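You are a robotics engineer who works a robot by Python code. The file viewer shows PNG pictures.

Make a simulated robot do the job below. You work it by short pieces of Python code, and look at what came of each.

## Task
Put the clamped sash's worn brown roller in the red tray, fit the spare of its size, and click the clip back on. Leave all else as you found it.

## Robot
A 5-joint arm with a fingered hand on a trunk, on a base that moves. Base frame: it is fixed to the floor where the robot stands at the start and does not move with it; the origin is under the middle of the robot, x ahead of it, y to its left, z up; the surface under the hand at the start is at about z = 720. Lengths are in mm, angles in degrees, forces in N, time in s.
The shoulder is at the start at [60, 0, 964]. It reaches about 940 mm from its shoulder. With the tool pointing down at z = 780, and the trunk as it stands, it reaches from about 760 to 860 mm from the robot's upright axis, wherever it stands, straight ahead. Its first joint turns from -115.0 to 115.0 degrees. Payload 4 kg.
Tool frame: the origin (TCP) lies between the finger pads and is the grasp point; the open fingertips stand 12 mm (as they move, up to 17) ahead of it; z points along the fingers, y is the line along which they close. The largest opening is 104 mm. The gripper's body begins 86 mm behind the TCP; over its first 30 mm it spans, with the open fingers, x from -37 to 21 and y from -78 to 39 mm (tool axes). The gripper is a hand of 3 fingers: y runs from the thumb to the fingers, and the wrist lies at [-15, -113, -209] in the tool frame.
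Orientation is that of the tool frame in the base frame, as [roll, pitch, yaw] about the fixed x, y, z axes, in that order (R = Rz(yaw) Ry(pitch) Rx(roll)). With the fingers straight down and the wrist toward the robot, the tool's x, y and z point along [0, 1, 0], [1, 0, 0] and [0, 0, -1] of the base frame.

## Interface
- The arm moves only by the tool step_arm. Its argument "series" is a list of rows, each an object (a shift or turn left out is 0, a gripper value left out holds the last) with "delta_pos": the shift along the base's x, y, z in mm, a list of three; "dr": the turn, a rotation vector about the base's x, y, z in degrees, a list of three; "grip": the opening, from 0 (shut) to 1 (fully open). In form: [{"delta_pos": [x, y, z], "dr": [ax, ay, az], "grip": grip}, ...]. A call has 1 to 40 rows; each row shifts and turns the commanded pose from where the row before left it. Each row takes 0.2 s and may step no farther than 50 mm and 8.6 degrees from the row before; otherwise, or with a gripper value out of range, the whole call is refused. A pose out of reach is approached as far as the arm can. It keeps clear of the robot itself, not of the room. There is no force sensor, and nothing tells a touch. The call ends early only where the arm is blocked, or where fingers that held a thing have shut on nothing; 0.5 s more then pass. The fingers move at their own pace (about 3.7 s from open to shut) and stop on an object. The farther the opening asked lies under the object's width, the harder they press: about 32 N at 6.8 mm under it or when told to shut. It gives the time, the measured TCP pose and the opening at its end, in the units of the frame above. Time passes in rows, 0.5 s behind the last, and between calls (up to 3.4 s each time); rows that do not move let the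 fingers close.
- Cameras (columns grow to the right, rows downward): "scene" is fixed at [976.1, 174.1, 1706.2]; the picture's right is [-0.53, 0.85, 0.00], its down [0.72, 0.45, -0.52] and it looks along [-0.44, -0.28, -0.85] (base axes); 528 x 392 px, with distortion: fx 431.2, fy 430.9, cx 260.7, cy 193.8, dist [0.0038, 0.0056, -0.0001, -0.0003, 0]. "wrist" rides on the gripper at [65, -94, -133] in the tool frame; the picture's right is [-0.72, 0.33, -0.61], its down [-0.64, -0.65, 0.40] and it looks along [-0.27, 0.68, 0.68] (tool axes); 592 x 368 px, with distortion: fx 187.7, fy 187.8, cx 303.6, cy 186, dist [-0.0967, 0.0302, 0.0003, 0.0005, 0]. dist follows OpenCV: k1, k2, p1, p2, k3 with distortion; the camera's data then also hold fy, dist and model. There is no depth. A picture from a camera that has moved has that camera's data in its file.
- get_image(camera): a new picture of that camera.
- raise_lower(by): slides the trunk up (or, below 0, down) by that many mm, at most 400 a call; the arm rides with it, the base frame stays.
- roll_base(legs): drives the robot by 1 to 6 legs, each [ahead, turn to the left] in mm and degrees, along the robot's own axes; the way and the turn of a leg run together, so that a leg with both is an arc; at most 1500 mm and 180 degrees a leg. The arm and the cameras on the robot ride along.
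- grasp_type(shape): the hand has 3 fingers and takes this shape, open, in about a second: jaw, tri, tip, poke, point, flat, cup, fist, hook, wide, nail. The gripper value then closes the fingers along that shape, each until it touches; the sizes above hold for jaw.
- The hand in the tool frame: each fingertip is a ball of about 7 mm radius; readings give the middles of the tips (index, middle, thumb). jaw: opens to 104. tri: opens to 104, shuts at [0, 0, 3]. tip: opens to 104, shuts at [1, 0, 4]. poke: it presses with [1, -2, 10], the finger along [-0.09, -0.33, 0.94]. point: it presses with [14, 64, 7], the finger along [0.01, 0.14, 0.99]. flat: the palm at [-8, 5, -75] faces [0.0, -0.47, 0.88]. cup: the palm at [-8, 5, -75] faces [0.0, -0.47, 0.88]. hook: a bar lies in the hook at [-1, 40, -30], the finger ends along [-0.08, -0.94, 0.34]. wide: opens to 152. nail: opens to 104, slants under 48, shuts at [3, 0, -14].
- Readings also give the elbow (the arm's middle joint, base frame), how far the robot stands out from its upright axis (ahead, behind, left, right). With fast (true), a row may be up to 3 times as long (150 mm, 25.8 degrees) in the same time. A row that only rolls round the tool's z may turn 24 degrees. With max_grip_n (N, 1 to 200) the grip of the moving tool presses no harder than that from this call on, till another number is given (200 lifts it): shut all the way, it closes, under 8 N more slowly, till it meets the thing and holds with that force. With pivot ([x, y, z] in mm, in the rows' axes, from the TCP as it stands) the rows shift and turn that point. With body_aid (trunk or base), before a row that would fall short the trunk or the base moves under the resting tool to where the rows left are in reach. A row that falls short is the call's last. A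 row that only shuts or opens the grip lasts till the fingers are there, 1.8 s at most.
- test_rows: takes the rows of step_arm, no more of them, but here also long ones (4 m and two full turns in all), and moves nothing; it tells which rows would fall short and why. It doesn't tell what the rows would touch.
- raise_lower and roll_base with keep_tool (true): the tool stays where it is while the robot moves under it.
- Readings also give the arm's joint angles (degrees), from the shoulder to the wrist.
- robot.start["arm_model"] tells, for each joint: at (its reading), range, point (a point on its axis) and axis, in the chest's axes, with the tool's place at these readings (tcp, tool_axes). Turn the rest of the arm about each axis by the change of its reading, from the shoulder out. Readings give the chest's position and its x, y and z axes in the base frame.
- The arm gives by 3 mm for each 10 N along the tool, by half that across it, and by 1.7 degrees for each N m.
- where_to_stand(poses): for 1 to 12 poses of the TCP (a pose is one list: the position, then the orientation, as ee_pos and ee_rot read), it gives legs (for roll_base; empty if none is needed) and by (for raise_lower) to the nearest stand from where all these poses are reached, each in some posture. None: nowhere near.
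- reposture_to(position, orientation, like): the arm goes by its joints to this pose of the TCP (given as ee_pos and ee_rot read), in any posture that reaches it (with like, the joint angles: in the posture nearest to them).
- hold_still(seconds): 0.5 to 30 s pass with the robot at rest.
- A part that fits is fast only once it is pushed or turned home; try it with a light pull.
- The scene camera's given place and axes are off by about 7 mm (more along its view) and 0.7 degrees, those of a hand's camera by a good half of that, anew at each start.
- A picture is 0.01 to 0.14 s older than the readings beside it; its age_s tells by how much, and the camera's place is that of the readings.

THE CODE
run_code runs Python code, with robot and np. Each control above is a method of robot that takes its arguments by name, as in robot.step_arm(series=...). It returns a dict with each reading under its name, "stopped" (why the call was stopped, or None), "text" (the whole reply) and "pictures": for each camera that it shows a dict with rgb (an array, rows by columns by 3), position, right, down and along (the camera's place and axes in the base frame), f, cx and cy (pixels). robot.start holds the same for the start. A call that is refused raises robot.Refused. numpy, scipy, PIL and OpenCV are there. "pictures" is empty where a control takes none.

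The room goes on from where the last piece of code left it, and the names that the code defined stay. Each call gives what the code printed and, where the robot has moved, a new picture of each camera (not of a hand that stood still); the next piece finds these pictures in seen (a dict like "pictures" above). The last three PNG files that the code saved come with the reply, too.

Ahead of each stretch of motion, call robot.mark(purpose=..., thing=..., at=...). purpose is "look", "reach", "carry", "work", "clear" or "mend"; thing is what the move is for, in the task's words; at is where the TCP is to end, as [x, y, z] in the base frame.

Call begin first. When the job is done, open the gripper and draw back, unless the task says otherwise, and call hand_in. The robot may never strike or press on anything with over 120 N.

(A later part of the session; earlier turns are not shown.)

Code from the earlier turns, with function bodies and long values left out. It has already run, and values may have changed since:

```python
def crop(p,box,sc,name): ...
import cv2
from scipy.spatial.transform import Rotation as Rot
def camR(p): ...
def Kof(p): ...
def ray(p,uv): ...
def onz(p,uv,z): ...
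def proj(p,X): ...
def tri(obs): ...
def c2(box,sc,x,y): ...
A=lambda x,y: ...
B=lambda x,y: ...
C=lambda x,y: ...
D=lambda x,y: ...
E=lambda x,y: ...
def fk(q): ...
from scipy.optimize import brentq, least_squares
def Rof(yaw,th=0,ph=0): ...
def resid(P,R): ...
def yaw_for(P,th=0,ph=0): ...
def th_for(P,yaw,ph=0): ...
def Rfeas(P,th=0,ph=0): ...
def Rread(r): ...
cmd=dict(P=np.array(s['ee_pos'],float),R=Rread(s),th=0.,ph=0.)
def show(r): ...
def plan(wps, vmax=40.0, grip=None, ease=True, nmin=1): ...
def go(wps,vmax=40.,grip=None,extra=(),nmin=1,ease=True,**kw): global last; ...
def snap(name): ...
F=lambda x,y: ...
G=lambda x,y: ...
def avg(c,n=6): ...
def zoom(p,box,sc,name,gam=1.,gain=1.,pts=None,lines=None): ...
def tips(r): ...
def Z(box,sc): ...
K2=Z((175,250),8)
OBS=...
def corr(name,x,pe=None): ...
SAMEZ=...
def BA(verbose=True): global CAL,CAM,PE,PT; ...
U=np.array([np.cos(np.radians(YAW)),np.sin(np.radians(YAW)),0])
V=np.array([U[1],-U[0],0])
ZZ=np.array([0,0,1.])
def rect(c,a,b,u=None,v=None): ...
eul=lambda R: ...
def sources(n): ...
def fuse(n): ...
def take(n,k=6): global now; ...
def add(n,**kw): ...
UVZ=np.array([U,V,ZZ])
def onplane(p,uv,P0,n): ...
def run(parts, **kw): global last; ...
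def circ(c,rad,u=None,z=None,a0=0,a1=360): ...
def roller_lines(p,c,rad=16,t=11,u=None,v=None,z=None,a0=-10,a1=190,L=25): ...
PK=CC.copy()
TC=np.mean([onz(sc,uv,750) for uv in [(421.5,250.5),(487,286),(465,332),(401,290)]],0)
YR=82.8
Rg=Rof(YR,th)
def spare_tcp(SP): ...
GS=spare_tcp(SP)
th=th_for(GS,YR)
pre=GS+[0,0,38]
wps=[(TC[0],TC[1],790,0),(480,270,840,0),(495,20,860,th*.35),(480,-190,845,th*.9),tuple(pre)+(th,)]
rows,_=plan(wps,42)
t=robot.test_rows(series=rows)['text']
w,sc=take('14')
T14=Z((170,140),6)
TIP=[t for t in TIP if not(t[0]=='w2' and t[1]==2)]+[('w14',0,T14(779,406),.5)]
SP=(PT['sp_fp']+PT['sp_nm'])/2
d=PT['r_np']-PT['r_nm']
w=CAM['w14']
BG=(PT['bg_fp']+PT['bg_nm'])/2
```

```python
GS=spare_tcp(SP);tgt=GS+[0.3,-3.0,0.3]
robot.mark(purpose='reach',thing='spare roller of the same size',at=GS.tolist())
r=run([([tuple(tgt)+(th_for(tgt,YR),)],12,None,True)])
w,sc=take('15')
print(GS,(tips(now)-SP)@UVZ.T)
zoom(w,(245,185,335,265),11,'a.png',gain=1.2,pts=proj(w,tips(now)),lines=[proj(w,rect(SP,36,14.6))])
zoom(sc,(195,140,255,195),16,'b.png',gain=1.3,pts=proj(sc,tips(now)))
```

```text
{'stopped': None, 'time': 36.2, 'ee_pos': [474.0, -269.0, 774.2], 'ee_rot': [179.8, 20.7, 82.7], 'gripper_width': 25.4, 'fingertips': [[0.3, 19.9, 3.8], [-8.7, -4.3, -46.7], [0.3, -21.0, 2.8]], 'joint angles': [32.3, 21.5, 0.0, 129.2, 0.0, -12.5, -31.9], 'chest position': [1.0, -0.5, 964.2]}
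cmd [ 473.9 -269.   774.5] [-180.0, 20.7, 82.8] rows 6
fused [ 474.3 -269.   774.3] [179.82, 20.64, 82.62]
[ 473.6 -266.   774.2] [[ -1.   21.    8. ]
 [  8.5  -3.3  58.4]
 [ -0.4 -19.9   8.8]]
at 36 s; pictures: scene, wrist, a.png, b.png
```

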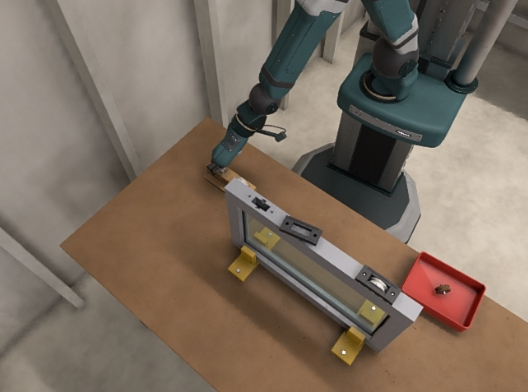

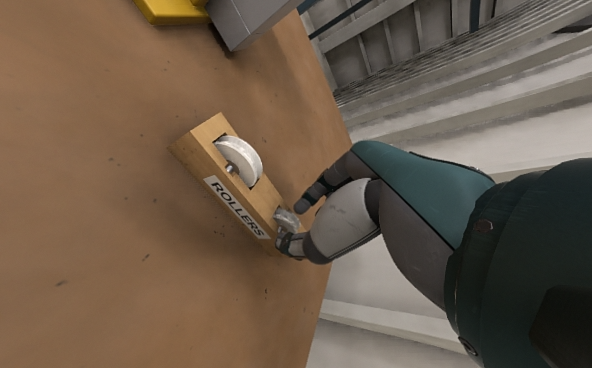

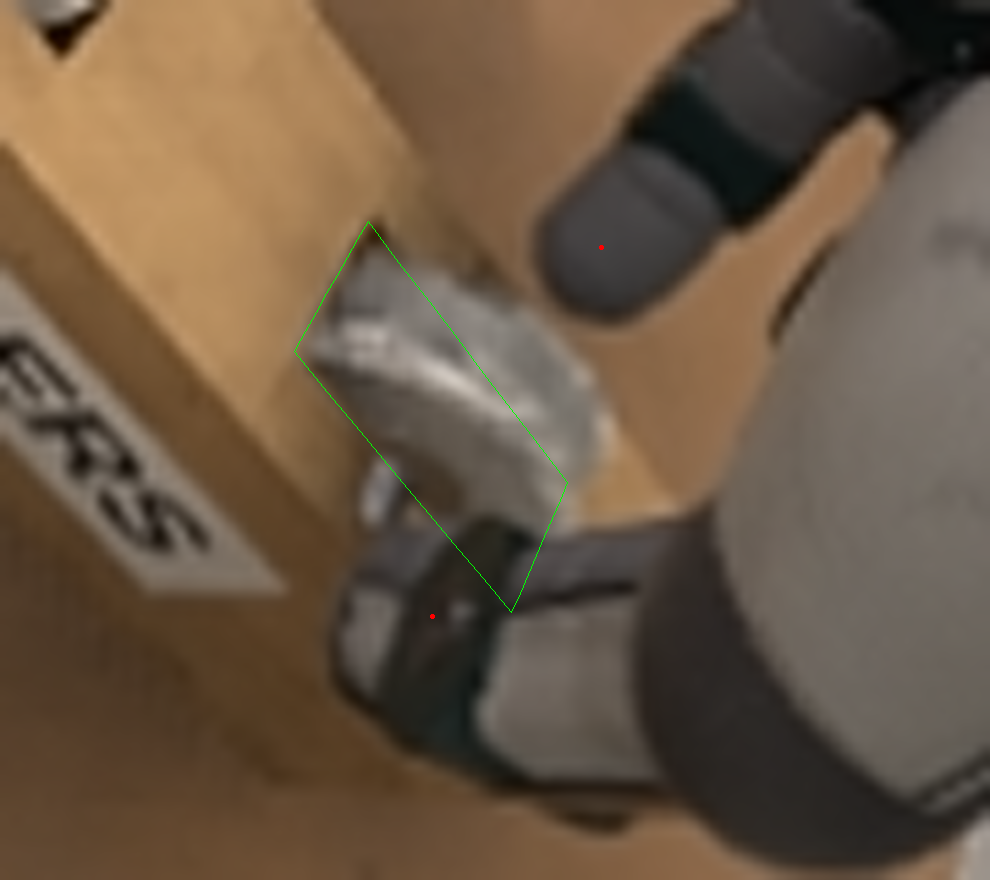

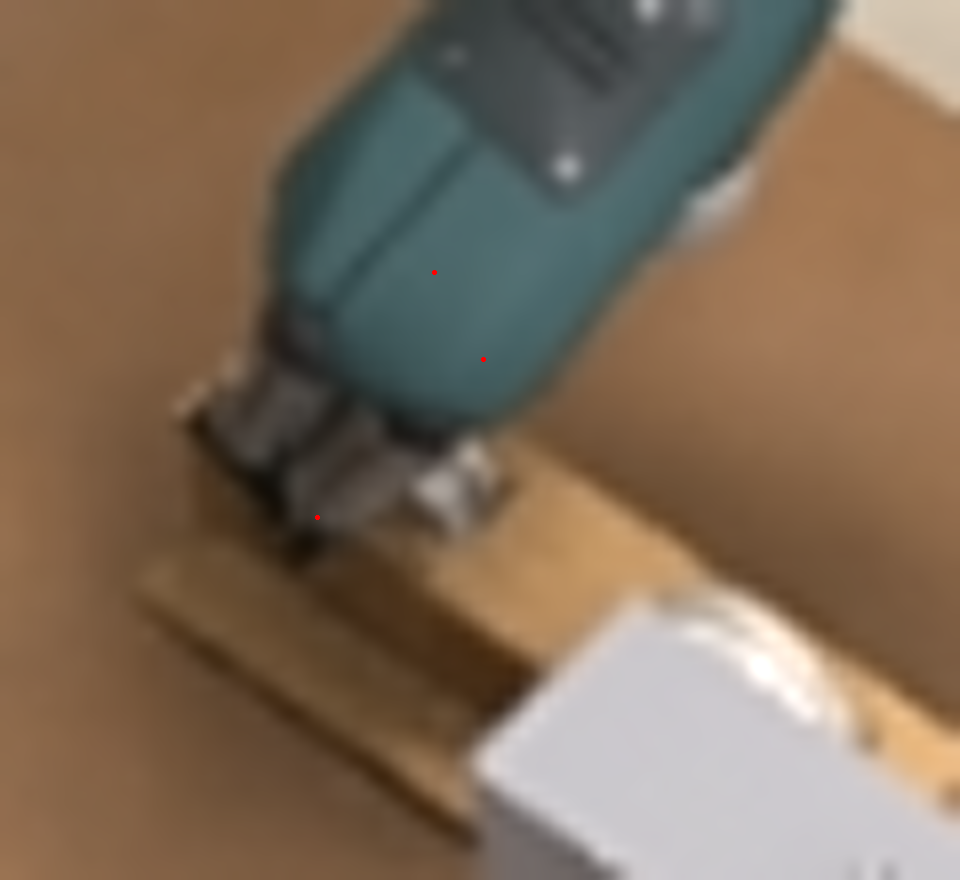

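```python
t2=cmd['P']+2.2*U
r=run([([tuple(t2)+(th_for(t2,YR),)],12,0.2,True),dict(grip=0.0),dict()],max_grip_n=14)
w,sc=take('16');G16=now
print((tips(now)-SP)@UVZ.T)
RH=Rread(now).T@(SP+[0,0,-2.5]-np.array(now['ee_pos']));print('roller in hand',RH)
zoom(w,(255,195,325,255),14,'a.png',gain=1.2,pts=proj(w,tips(now)),lines=roller_lines(w,SP+[0,0,-2.5],L=22))
def inhand(p,rh,rd):
    R=Rread(rd);return roller_lines(p,np.array(rd['ee_pos'])+R@rh,16,11,R[:,0],R[:,1],-R[:,2],0,360,22)
if 4<r['gripper_width']<15:
    up=cmd['P']+[0,0,32]
    robot.mark(purpose='carry',thing='spare roller',at=[PK[0],PK[1],1003.5])
    r=run([([tuple(up)+(cmd['th'],)],8,None,True)])
    w,sc=take('17')
    zoom(w,(255,195,325,255),14,'b.png',gain=1.2,lines=inhand(w,RH,now))
    zoom(sc,(195,130,255,185),16,'c.png',gain=1.3,lines=inhand(sc,RH,now))
```

```text
{'stopped': None, 'time': 38.3, 'ee_pos': [474.5, -264.5, 772.5], 'ee_rot': [179.8, 20.4, 82.8], 'gripper_width': 7.1, 'fingertips': [[2.0, 9.5, 3.7], [-9.0, -2.7, -53.4], [0.8, -11.7, 2.0]], 'joint angles': [31.9, 21.4, 0.0, 129.5, 0.0, -12.7, -31.7], 'chest position': [1.1, -0.4, 964.3]}
cmd [ 474.2 -266.8  774.5] [180.0, 20.49, 82.8] rows 3
fused [ 474.9 -265.1  773.8] [179.77, 20.5, 82.81]
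[[  4.7  10.7   7. ]
 [ 14.4  -1.7  64.2]
 [  4.2 -10.5   8.9]]
roller in hand [ 0.9 -1.2 14.2]
{'stopped': None, 'time': 39.9, 'ee_pos': [475.1, -265.8, 805.6], 'ee_rot': [179.8, 20.6, 82.6], 'gripper_width': 7.3, 'fingertips': [[2.0, 9.5, 3.7], [-9.0, -2.9, -57.8], [0.8, -11.8, 2.5]], 'joint angles': [31.9, 16.6, 0.0, 129.0, 0.0, -7.4, -31.7], 'chest position': [0.9, -0.4, 964.2]}
cmd [ 474.2 -266.8  806.5] [180.0, 20.49, 82.8] rows 7
fused [ 475.2 -265.1  806.2] [179.76, 20.52, 82.79]
at 40 s; pictures: scene, wrist, a.png, b.png, c.png
```

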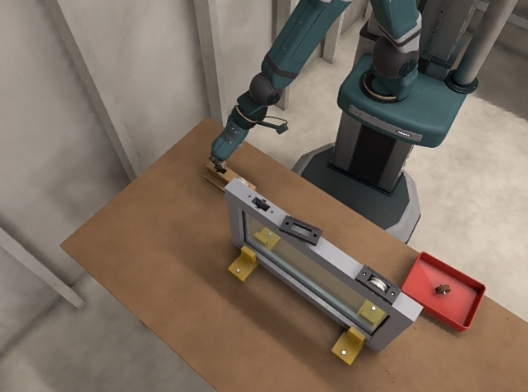

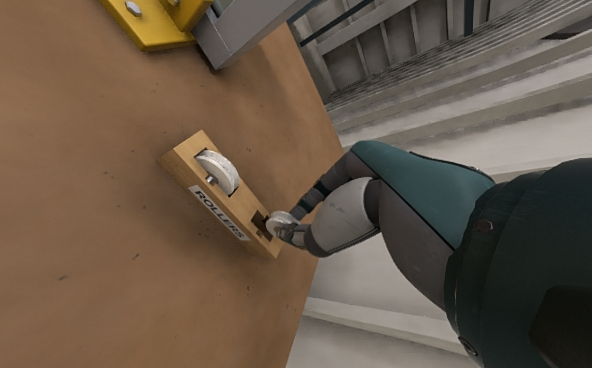

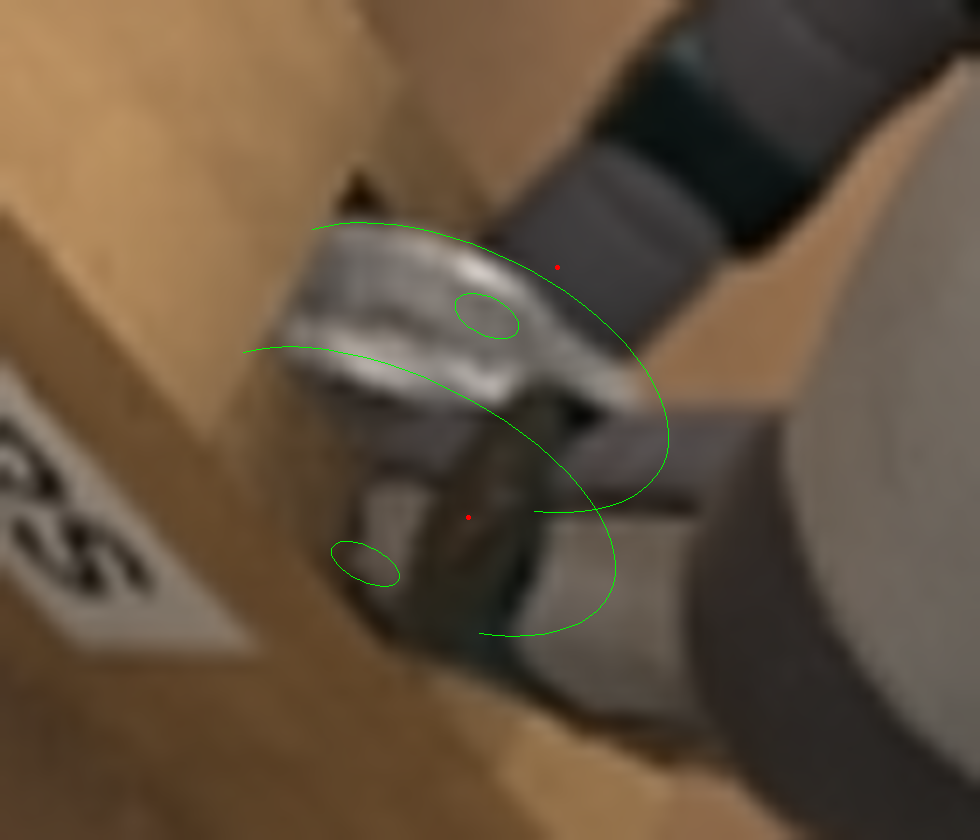

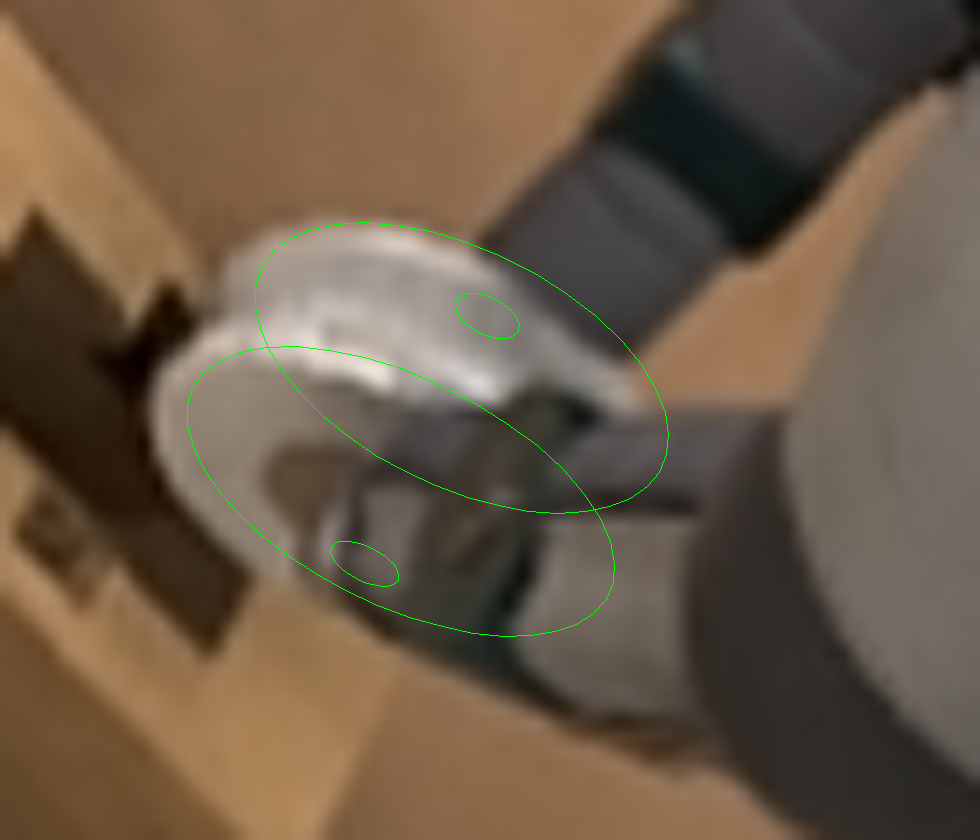

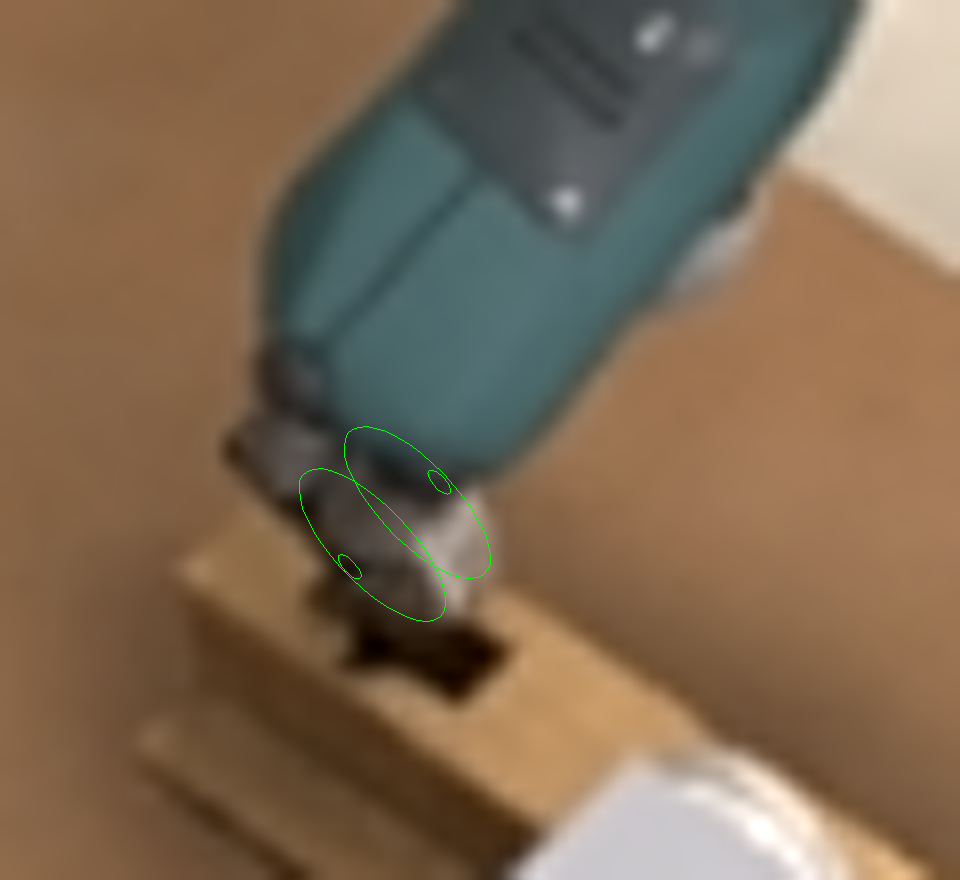

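```python
CC=(PT['h1']+PT['h2'])/2;PK=CC.copy();PK[2]=ZT=991.7
tg=PK-3.0*U+0.7*V+[-0.5,-0.5,0];tg[2]=1028
t0=cmd['th']
wps=[(482,-245,870,t0*.9),(515,-160,1005,t0*.4),(580,-75,1050,t0*.05),(tg[0]-3,tg[1]-.5,1040,0),tuple(tg)+(0,)]
rows,_=plan(wps,36);t=robot.test_rows(series=rows)['text'];print(t)
print((np.cumsum([x['delta_pos'] for x in rows],0)+cmd['P']-PK)@UVZ.T)
if t.startswith('every'):
    r=run([(wps,36,None,True),dict()])
    w,sc=take('18')
    zoom(w,(245,195,325,260),12,'a.png',gain=1.1,lines=[proj(w,rect(PK,36,14.4))])
    zoom(sc,(240,178,285,220),22,'b.png',gain=1.2,lines=[proj(sc,rect(PK,36,14.4))])
```

```text
every row is in reach
fingertips at the last pose, as now bent (base frame): [[632.0, -51.0, 1023.0], [618.0, -60.0, 1085.0], [611.0, -49.0, 1024.0]]
[[-231.  -119.7 -175.1]
 [-223.4 -118.  -151.9]
 [-210.7 -115.1 -120.4]
 [-195.9 -111.9  -89.5]
 [-179.2 -108.4  -58.4]
 [-160.8 -104.1  -29.2]
 [-140.8  -98.7   -3.8]
 [-119.6  -91.6   15.9]
 [ -93.8  -80.5   33.7]
 [ -65.   -64.7   49. ]
 [ -38.2  -45.6   57.7]
 [ -14.2  -18.7   55.5]
 [  -4.2   -2.    47.3]
 [  -3.6    0.3   36.3]]
{'stopped': None, 'time': 43.3, 'ee_pos': [621.8, -50.9, 1026.3], 'ee_rot': [-179.9, 0.0, 83.3], 'gripper_width': 7.3, 'fingertips': [[2.0, 9.5, 3.7], [-9.0, -2.9, -57.8], [0.8, -11.8, 2.5]], 'joint angles': [6.8, 10.4, 0.0, 94.4, 0.0, 38.2, 0.0], 'chest position': [0.9, -0.3, 964.3]}
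cmd [ 622.   -52.9 1028. ] [-180.0, 0.0, 83.09] rows 15
fused [ 621.7  -51.6 1027.3] [-180.0, 0.0, 83.24]
at 43 s; pictures: scene, wrist, a.png, b.png
```

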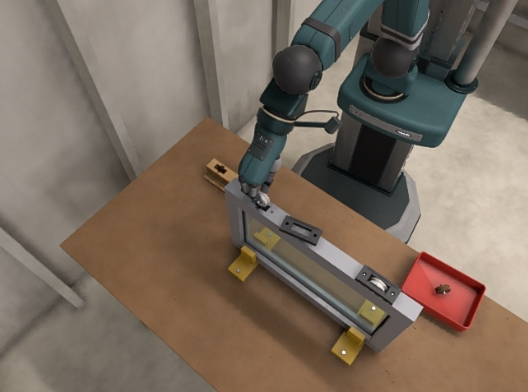

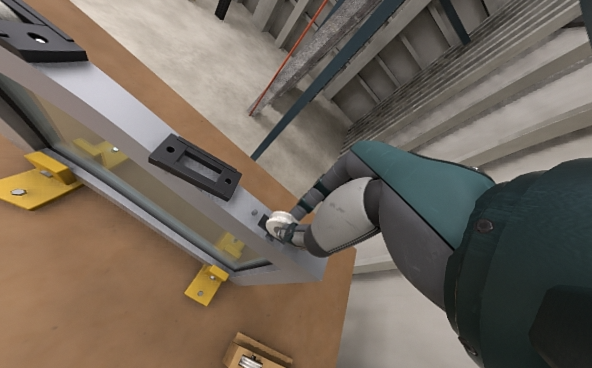

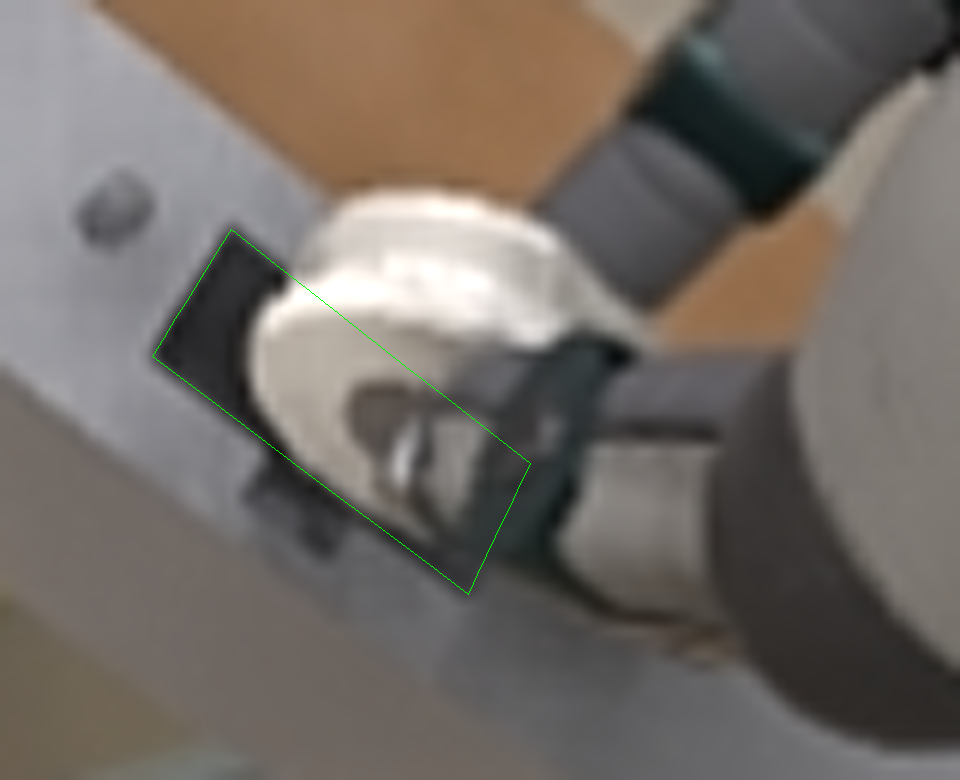

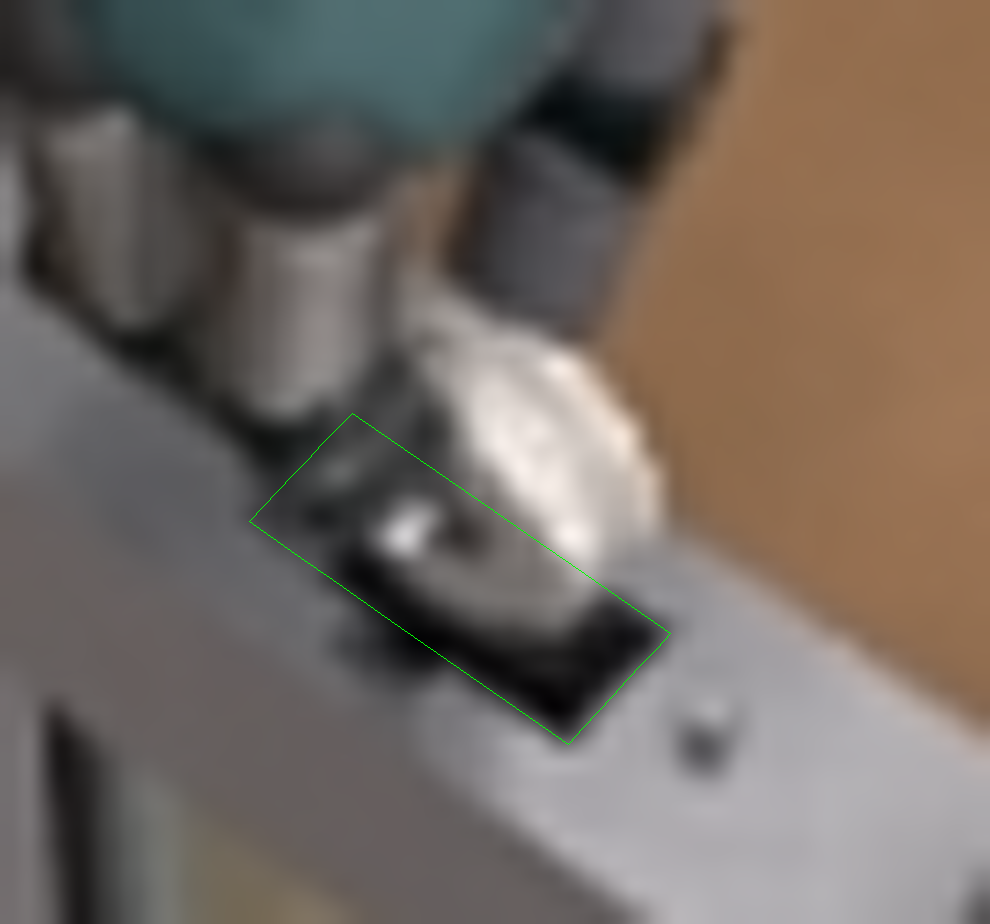

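```python
TW=Z((245,195),12);TS=Z((240,178),22)
sil=[(w,-1,[TW(*p) for p in [(248,355),(255,400),(278,445),(320,487),(370,520),(420,545),(258,310)]]),
     (w,1,[TW(*p) for p in [(303,240),(330,205),(380,188),(440,190),(500,205),(550,232),(600,277),(655,330)]]),
     (sc,-1,[TS(*p) for p in [(590,355),(630,410),(660,470),(665,520)]]),
     (sc,1,[TS(*p) for p in [(540,640),(490,630),(440,605),(400,575),(588,607)]])]
def axes(x):
    R=Rot.from_rotvec(np.radians(x[3])*U+np.radians(x[4])*ZZ).as_matrix();return R@U,R@V,R@ZZ
def fit_roller(sil,c0,t=9.5):
    def f(x):
        u,v,z=axes(x);c=PK+UVZ.T@x[:3];res=[]
        for p,sg,pts in sil:
            tt=np.linspace(0,2*np.pi,721);cur=proj(p,c+sg*x[6]/2*v+x[5]*(np.cos(tt)[:,None]*u+np.sin(tt)[:,None]*z)).astype(np.float32)
            res+=[cv2.pointPolygonTest(cur[:,None],(float(a),float(b)),True)/.3 for a,b in pts]
        return np.r_[res,(x[:3]-c0)/[3,1.5,1.5],x[3:5]/6,(x[5]-16)/.3,(x[6]-t)/.7]
    o=least_squares(f,np.r_[c0,0,0,16,t],diff_step=None,jac=lambda x:np.array([(f(x+e)-f(x-e))/.1 for e in np.eye(7)*.05]).T)
    print(o.x,np.sqrt(np.diag(np.linalg.inv(o.jac.T@o.jac))),o.fun);return o.x
tcp=UVZ@(np.array(now['ee_pos'])-PK);print(tcp)
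x=fit_roller(sil,tcp+[3,-.7,-14.2])
u,v,z=axes(x);c=PK+UVZ.T@x[:3]
zoom(w,(245,195,325,260),12,'a.png',gain=1.1,lines=roller_lines(w,c,x[5],x[6],u,v,z,0,360,22))
zoom(sc,(240,178,285,220),22,'b.png',gain=1.2,lines=roller_lines(sc,c,x[5],x[6],u,v,z,0,360,22))
print('notch',[UVZ@(onz(w,TW(*p),ZT)-PK) for p in [(238,498),(328,563),(275,447),(355,515)]])
```

```text
[-2.3 -0.2 35.6]
[-0.1 -2.4 19.   0.3 -2.1 16.8 11.7] [0.2 0.2 0.3 0.7 0.8 0.2 0.3] [ 2.6  1.2 -0.6 -1.  -0.8 -0.9 -0.7 -1.2 -0.   0.3 -0.1 -0.9 -0.4  1.5
 -0.9 -1.1 -0.6 -0.3  0.2 -0.3 -0.8 -1.3 -1.4 -1.5 -0.3 -1.  -1.6  0.
 -0.4  2.5  3.1]
notch [array([  5.2, -12.9,   0. ]), array([ -4.8, -12.8,   0. ]), array([ 4.5, -7.1,  0. ]), array([-4.9, -7.7,  0. ])]
at 43 s; pictures: a.png, b.png
```

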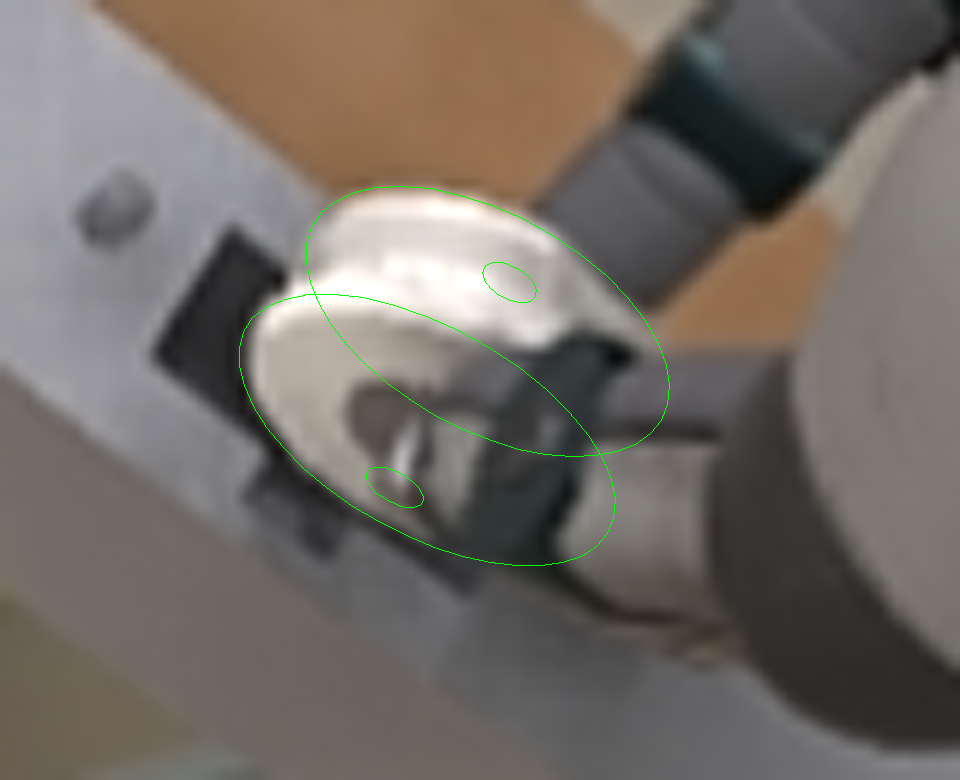

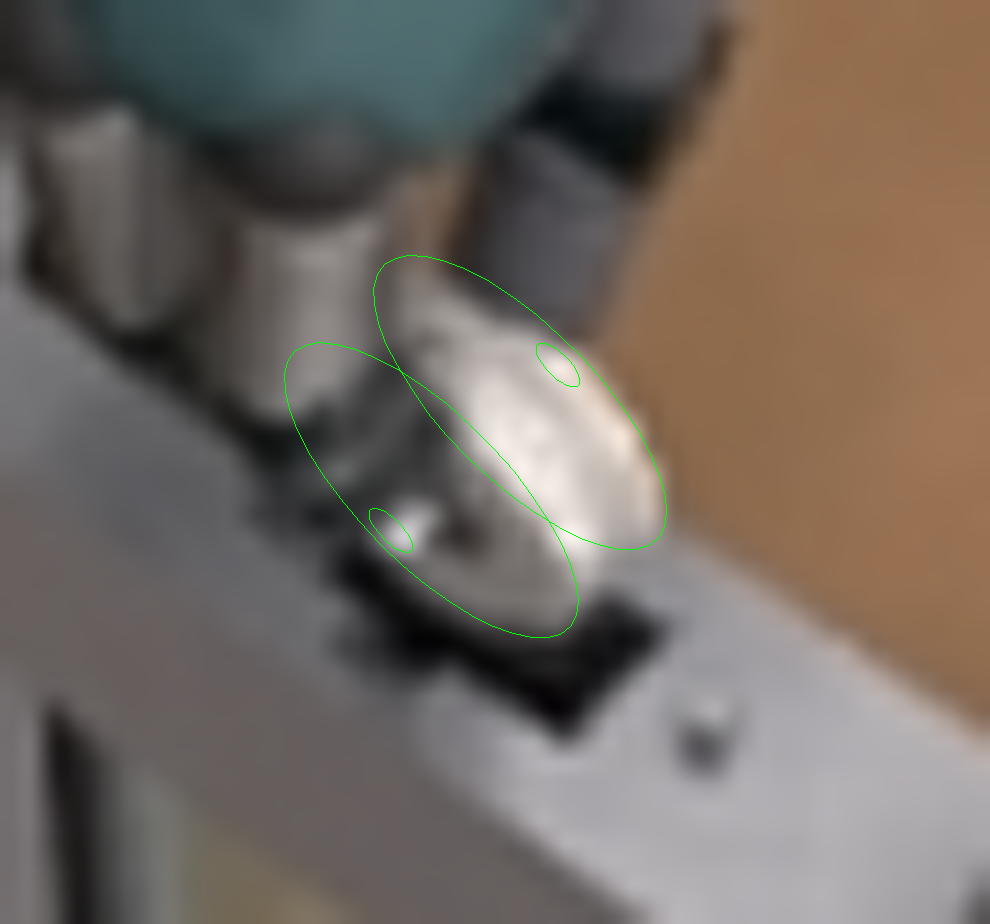

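```python
RHfit=Rread(now).T@(c-np.array(now['ee_pos']));print(RHfit)
p1=cmd['P']+1.6*V-0.2*U;p1[2]=1026.5;p2=p1.copy();p2[2]=1013
r=run([([p1],5,None,False),([p2],4.5,None,False)])
w,sc=take('19')
tcp=UVZ@(np.array(now['ee_pos'])-PK);print(tcp)
c=np.array(now['ee_pos'])+Rread(now)@RHfit;print(UVZ@(c-PK))
zoom(w,(245,195,325,260),12,'a.png',gain=1.1,lines=[proj(w,rect(PK,36,14.4)),proj(w,rect(PK,10,25.6))])
zoom(sc,(240,178,285,220),22,'b.png',gain=1.2,lines=[proj(sc,rect(PK,36,14.4)),proj(sc,rect(PK,10,25.6))])
```

```text
[ 2.2 -2.2 16.6]
{'stopped': None, 'time': 44.7, 'ee_pos': [624.3, -50.2, 1011.9], 'ee_rot': [-179.9, 0.0, 83.4], 'gripper_width': 7.3, 'fingertips': [[2.0, 9.5, 3.7], [-9.0, -2.9, -57.8], [0.8, -11.8, 2.5]], 'joint angles': [6.7, 11.1, 0.0, 95.9, 0.0, 36.0, 0.0], 'chest position': [0.9, -0.3, 964.2]}
cmd [ 623.5  -53.3 1013. ] [180.0, 0.0, 83.07] rows 5
fused [ 623.7  -51.  1012.6] [-179.98, 0.01, 83.33]
[-1.5  1.8 20.9]
[ 0.7 -0.4  4.3]
at 45 s; pictures: scene, wrist, a.png, b.png
```

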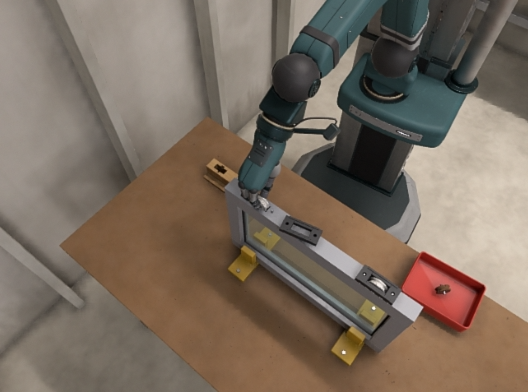

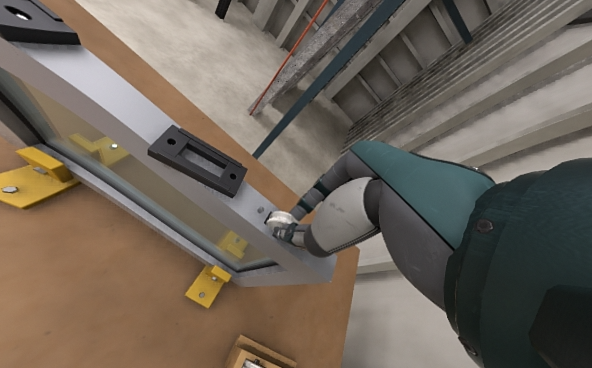

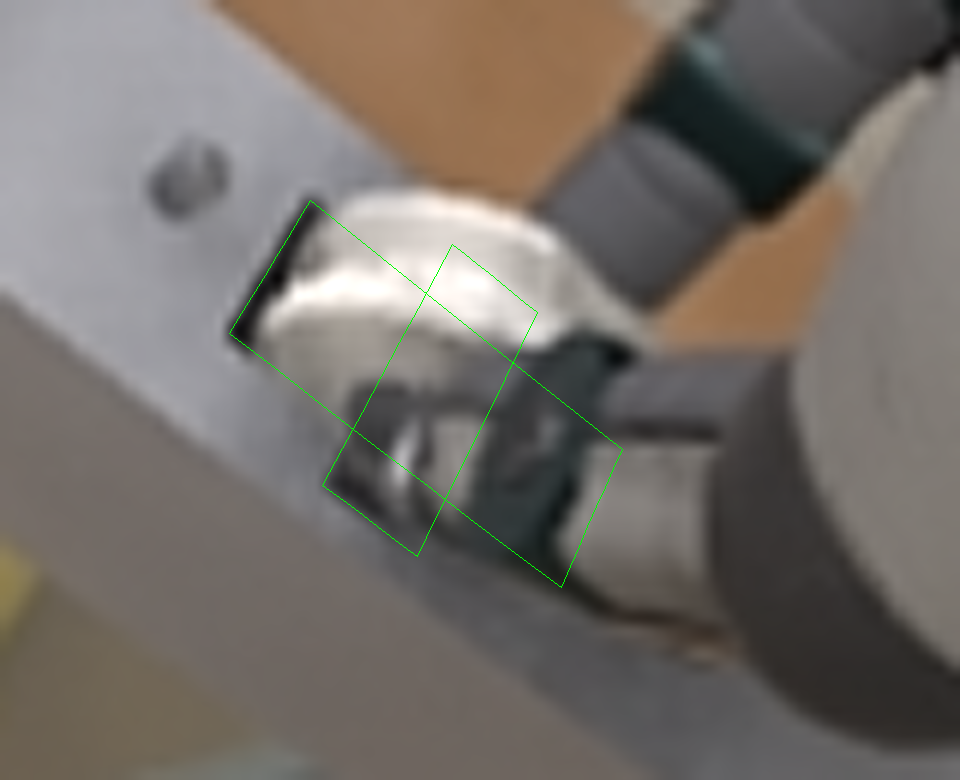

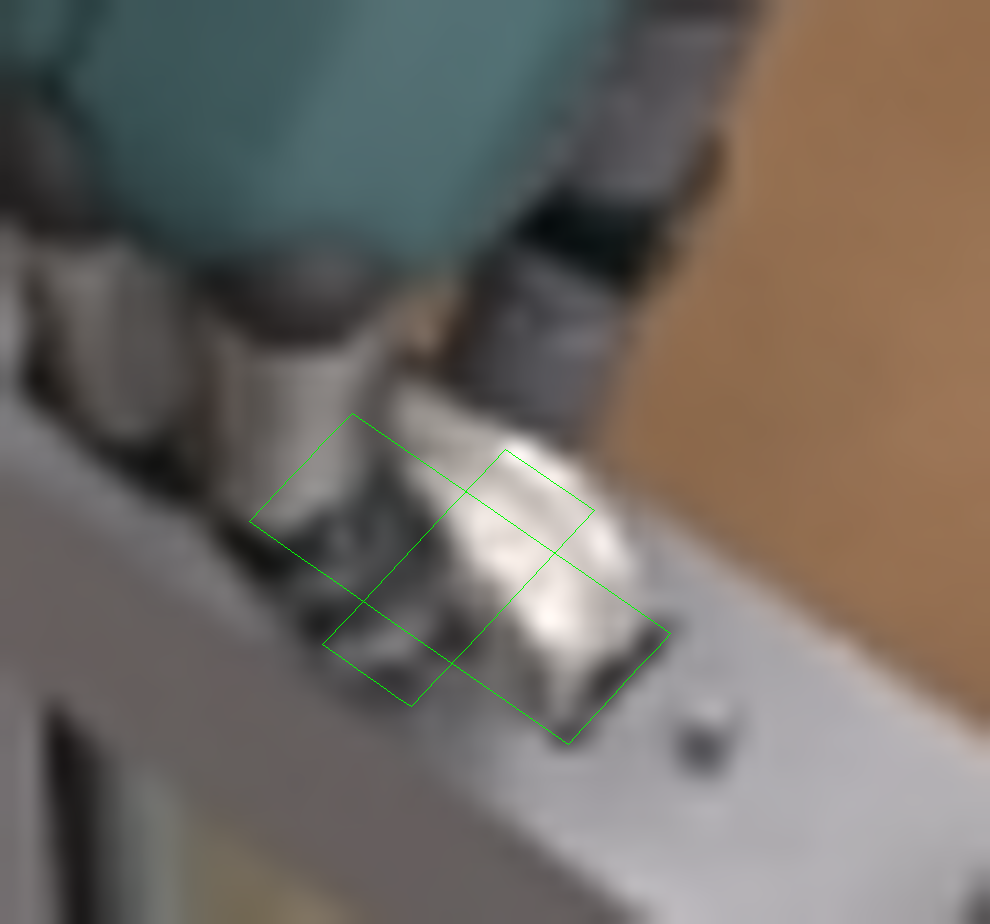

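```python
p2=cmd['P']-0.4*U;p2[2]=1003.3
r=run([([p2],3.3,None,False)])
w,sc=take('20')
tcp=UVZ@(np.array(now['ee_pos'])-PK);print(tcp)
zoom(w,(245,195,325,260),12,'a.png',gain=1.1,lines=[proj(w,rect(PK,36,14.4))]+roller_lines(w,PK+[0,0,-2.5],L=22))
zoom(sc,(240,178,285,220),22,'b.png',gain=1.2,lines=[proj(sc,rect(PK,36,14.4))]+roller_lines(sc,PK+[0,0,-2.5],L=22))
```

```text
{'stopped': None, 'time': 45.7, 'ee_pos': [624.9, -53.0, 1002.8], 'ee_rot': [180.0, 0.0, 83.3], 'gripper_width': 7.3, 'fingertips': [[2.0, 9.5, 3.7], [-9.0, -2.9, -57.8], [0.8, -11.8, 2.5]], 'joint angles': [6.8, 11.5, 0.0, 96.9, 0.0, 34.6, 0.0], 'chest position': [0.8, -0.3, 964.3]}
cmd [ 623.5  -53.7 1003.3] [180.0, 0.0, 83.03] rows 3
fused [ 624.1  -52.1 1003.5] [179.98, 0.0, 83.23]
[-2.6  2.3 11.8]
at 46 s; pictures: scene, wrist, a.png, b.png
```

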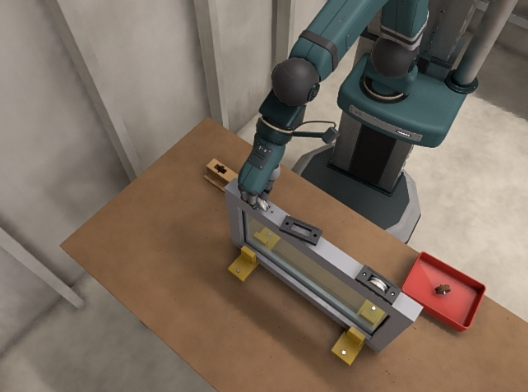

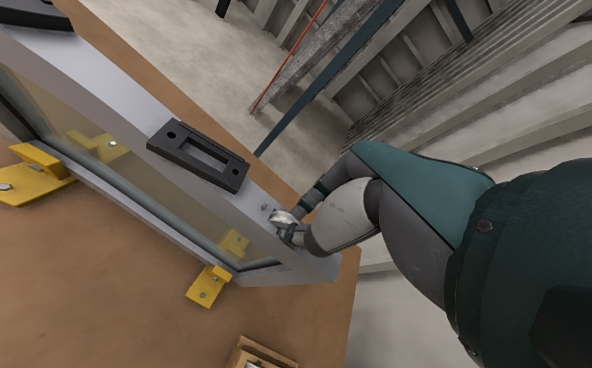

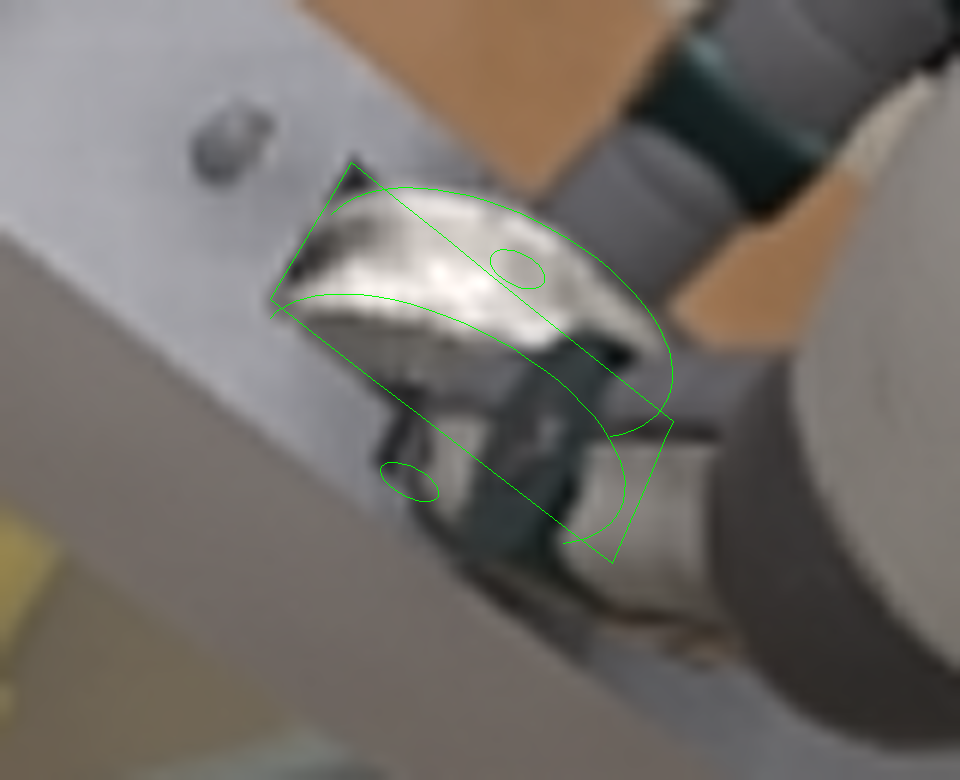

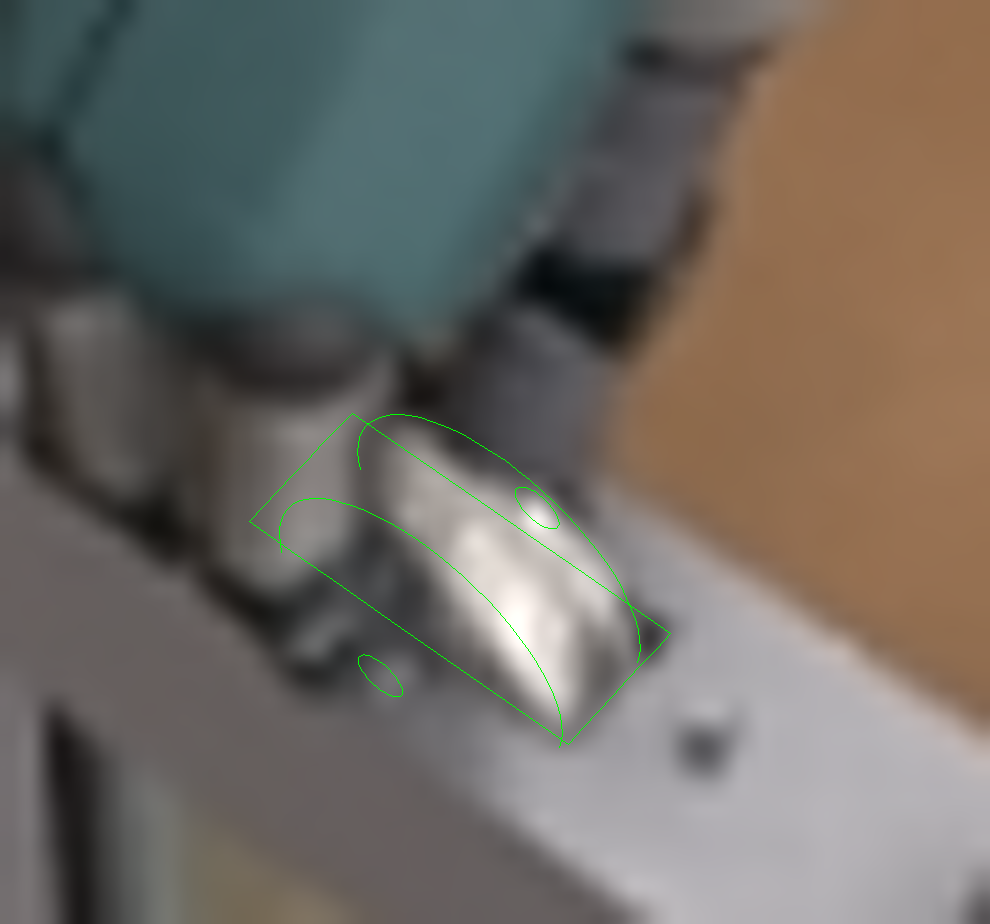

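```python
def darkc(p,uv,rad=4):
    g=p.get('f32',p['rgb']).astype(float).mean(2);uv=np.array(uv,float)
    for _ in range(5):
        yy,xx=np.mgrid[int(uv[1])-9:int(uv[1])+10,int(uv[0])-9:int(uv[0])+10];d=np.hypot(xx-uv[0],yy-uv[1]);v=g[yy,xx]
        bg=np.median(v[(d>rad)&(d<rad+1.2)]);wt=np.clip(bg*.9-v,0,None)*(d<=rad)
        uv=np.array([(wt*xx).sum(),(wt*yy).sum()])/wt.sum()
    return uv
ZC=999.9
for n,uvs,rad in (('w8',[Z((130,80),5)(209,376),Z((130,80),5)(491,528)],4.6),('w20',[(171,134),(236,170)],5.5),('s8',[Z((230,160),10)(850,752),Z((230,160),10)(571,634)],2.5),('s20',[Z((230,160),10)(850,752),Z((230,160),10)(571,634)],2.5)):
    hs=[onz(CAM[n],darkc(CAM[n],uv,rad),ZC) for uv in uvs];d=hs[0]-hs[1]
    print(n,(hs[0]+hs[1])/2,UVZ@((hs[0]+hs[1])/2-CC),np.linalg.norm(d),np.degrees(np.arctan2(d[1],d[0])))
    if n=='w20': CP=(hs[0]+hs[1])/2
robot.mark(purpose='clear',thing='spare roller',at=(cmd['P']+[0,0,22]).tolist())
r=run([dict(grip=0.27)])
GC=CP+[-0.3,0.8,0];GC[2]=1001.3
robot.mark(purpose='reach',thing='clip',at=GC.tolist())
a=cmd['P'].copy();a[2]=1018;b=cmd['P']+25*U;b[2]=1029;c=GC.copy();c[2]=1030
r=run([([a,b,c],22,0.5,True)])
r=robot.grasp_type(shape='jaw');last=r;show(r)
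w,sc=take('21')
zoom(w,(305,250,375,320),13,'a.png',gain=1.1,lines=[proj(w,rect(PK,36,14.4))]+roller_lines(w,PK+[0,0,-2.5],L=22))
zoom(sc,(244,188,282,220),26,'b.png',gain=1.1)
```

```text
w8 [633.6  45.5 999.9] [95.5 -0.2 -0. ] 56.19507618185959 95.944085205851
w20 [633.1  44.8 999.9] [94.7 -0.6 -0. ] 55.95367633566849 95.81457353953371
s8 [632.9  44.8 999.9] [94.7 -0.8 -0. ] 56.08698578350573 95.78539302957829
s20 [632.9  44.8 999.9] [94.7 -0.8 -0. ] 56.088087186427224 95.78070233851344
{'stopped': None, 'time': 47.0, 'ee_pos': [624.2, -51.8, 1003.2], 'ee_rot': [-179.9, 0.0, 83.3], 'gripper_width': 29.8, 'fingertips': [[-0.3, 21.8, 4.1], [-8.0, -4.6, -49.7], [0.4, -21.5, 2.6]], 'joint angles': [6.8, 11.5, 0.0, 96.9, 0.0, 34.5, 0.0], 'chest position': [0.9, -0.3, 964.2]}
cmd [ 623.5  -53.7 1003.3] [180.0, 0.0, 83.03] rows 1
{'stopped': None, 'time': 49.2, 'ee_pos': [634.2, 46.4, 1028.7], 'ee_rot': [180.0, 0.1, 93.1], 'gripper_width': 50.7, 'fingertips': [[-0.1, 32.3, 4.6], [-9.2, -3.8, -46.7], [0.4, -33.6, 3.0]], 'joint angles': [-3.2, 12.2, 0.0, 91.8, 0.0, 39.0, -0.1], 'chest position': [0.9, -0.3, 964.2]}
cmd [ 632.8   45.6 1030. ] [180.0, 0.0, 93.04] rows 8
{'stopped': None, 'time': 50.1, 'ee_pos': [634.1, 46.7, 1028.8], 'ee_rot': [180.0, 0.1, 93.1], 'gripper_width': 95.8, 'fingertips': [[6.3, 57.9, 2.2], [-10.5, 52.9, 4.2], [-0.4, -59.6, 2.2]], 'joint angles': [-3.2, 12.2, 0.0, 91.8, 0.0, 39.0, 0.0], 'chest position': [0.9, -0.3, 964.2]}
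fused [ 633.4   47.  1029. ] [179.99, 0.03, 93.2]
at 51 s; pictures: scene, wrist, a.png, b.png
```

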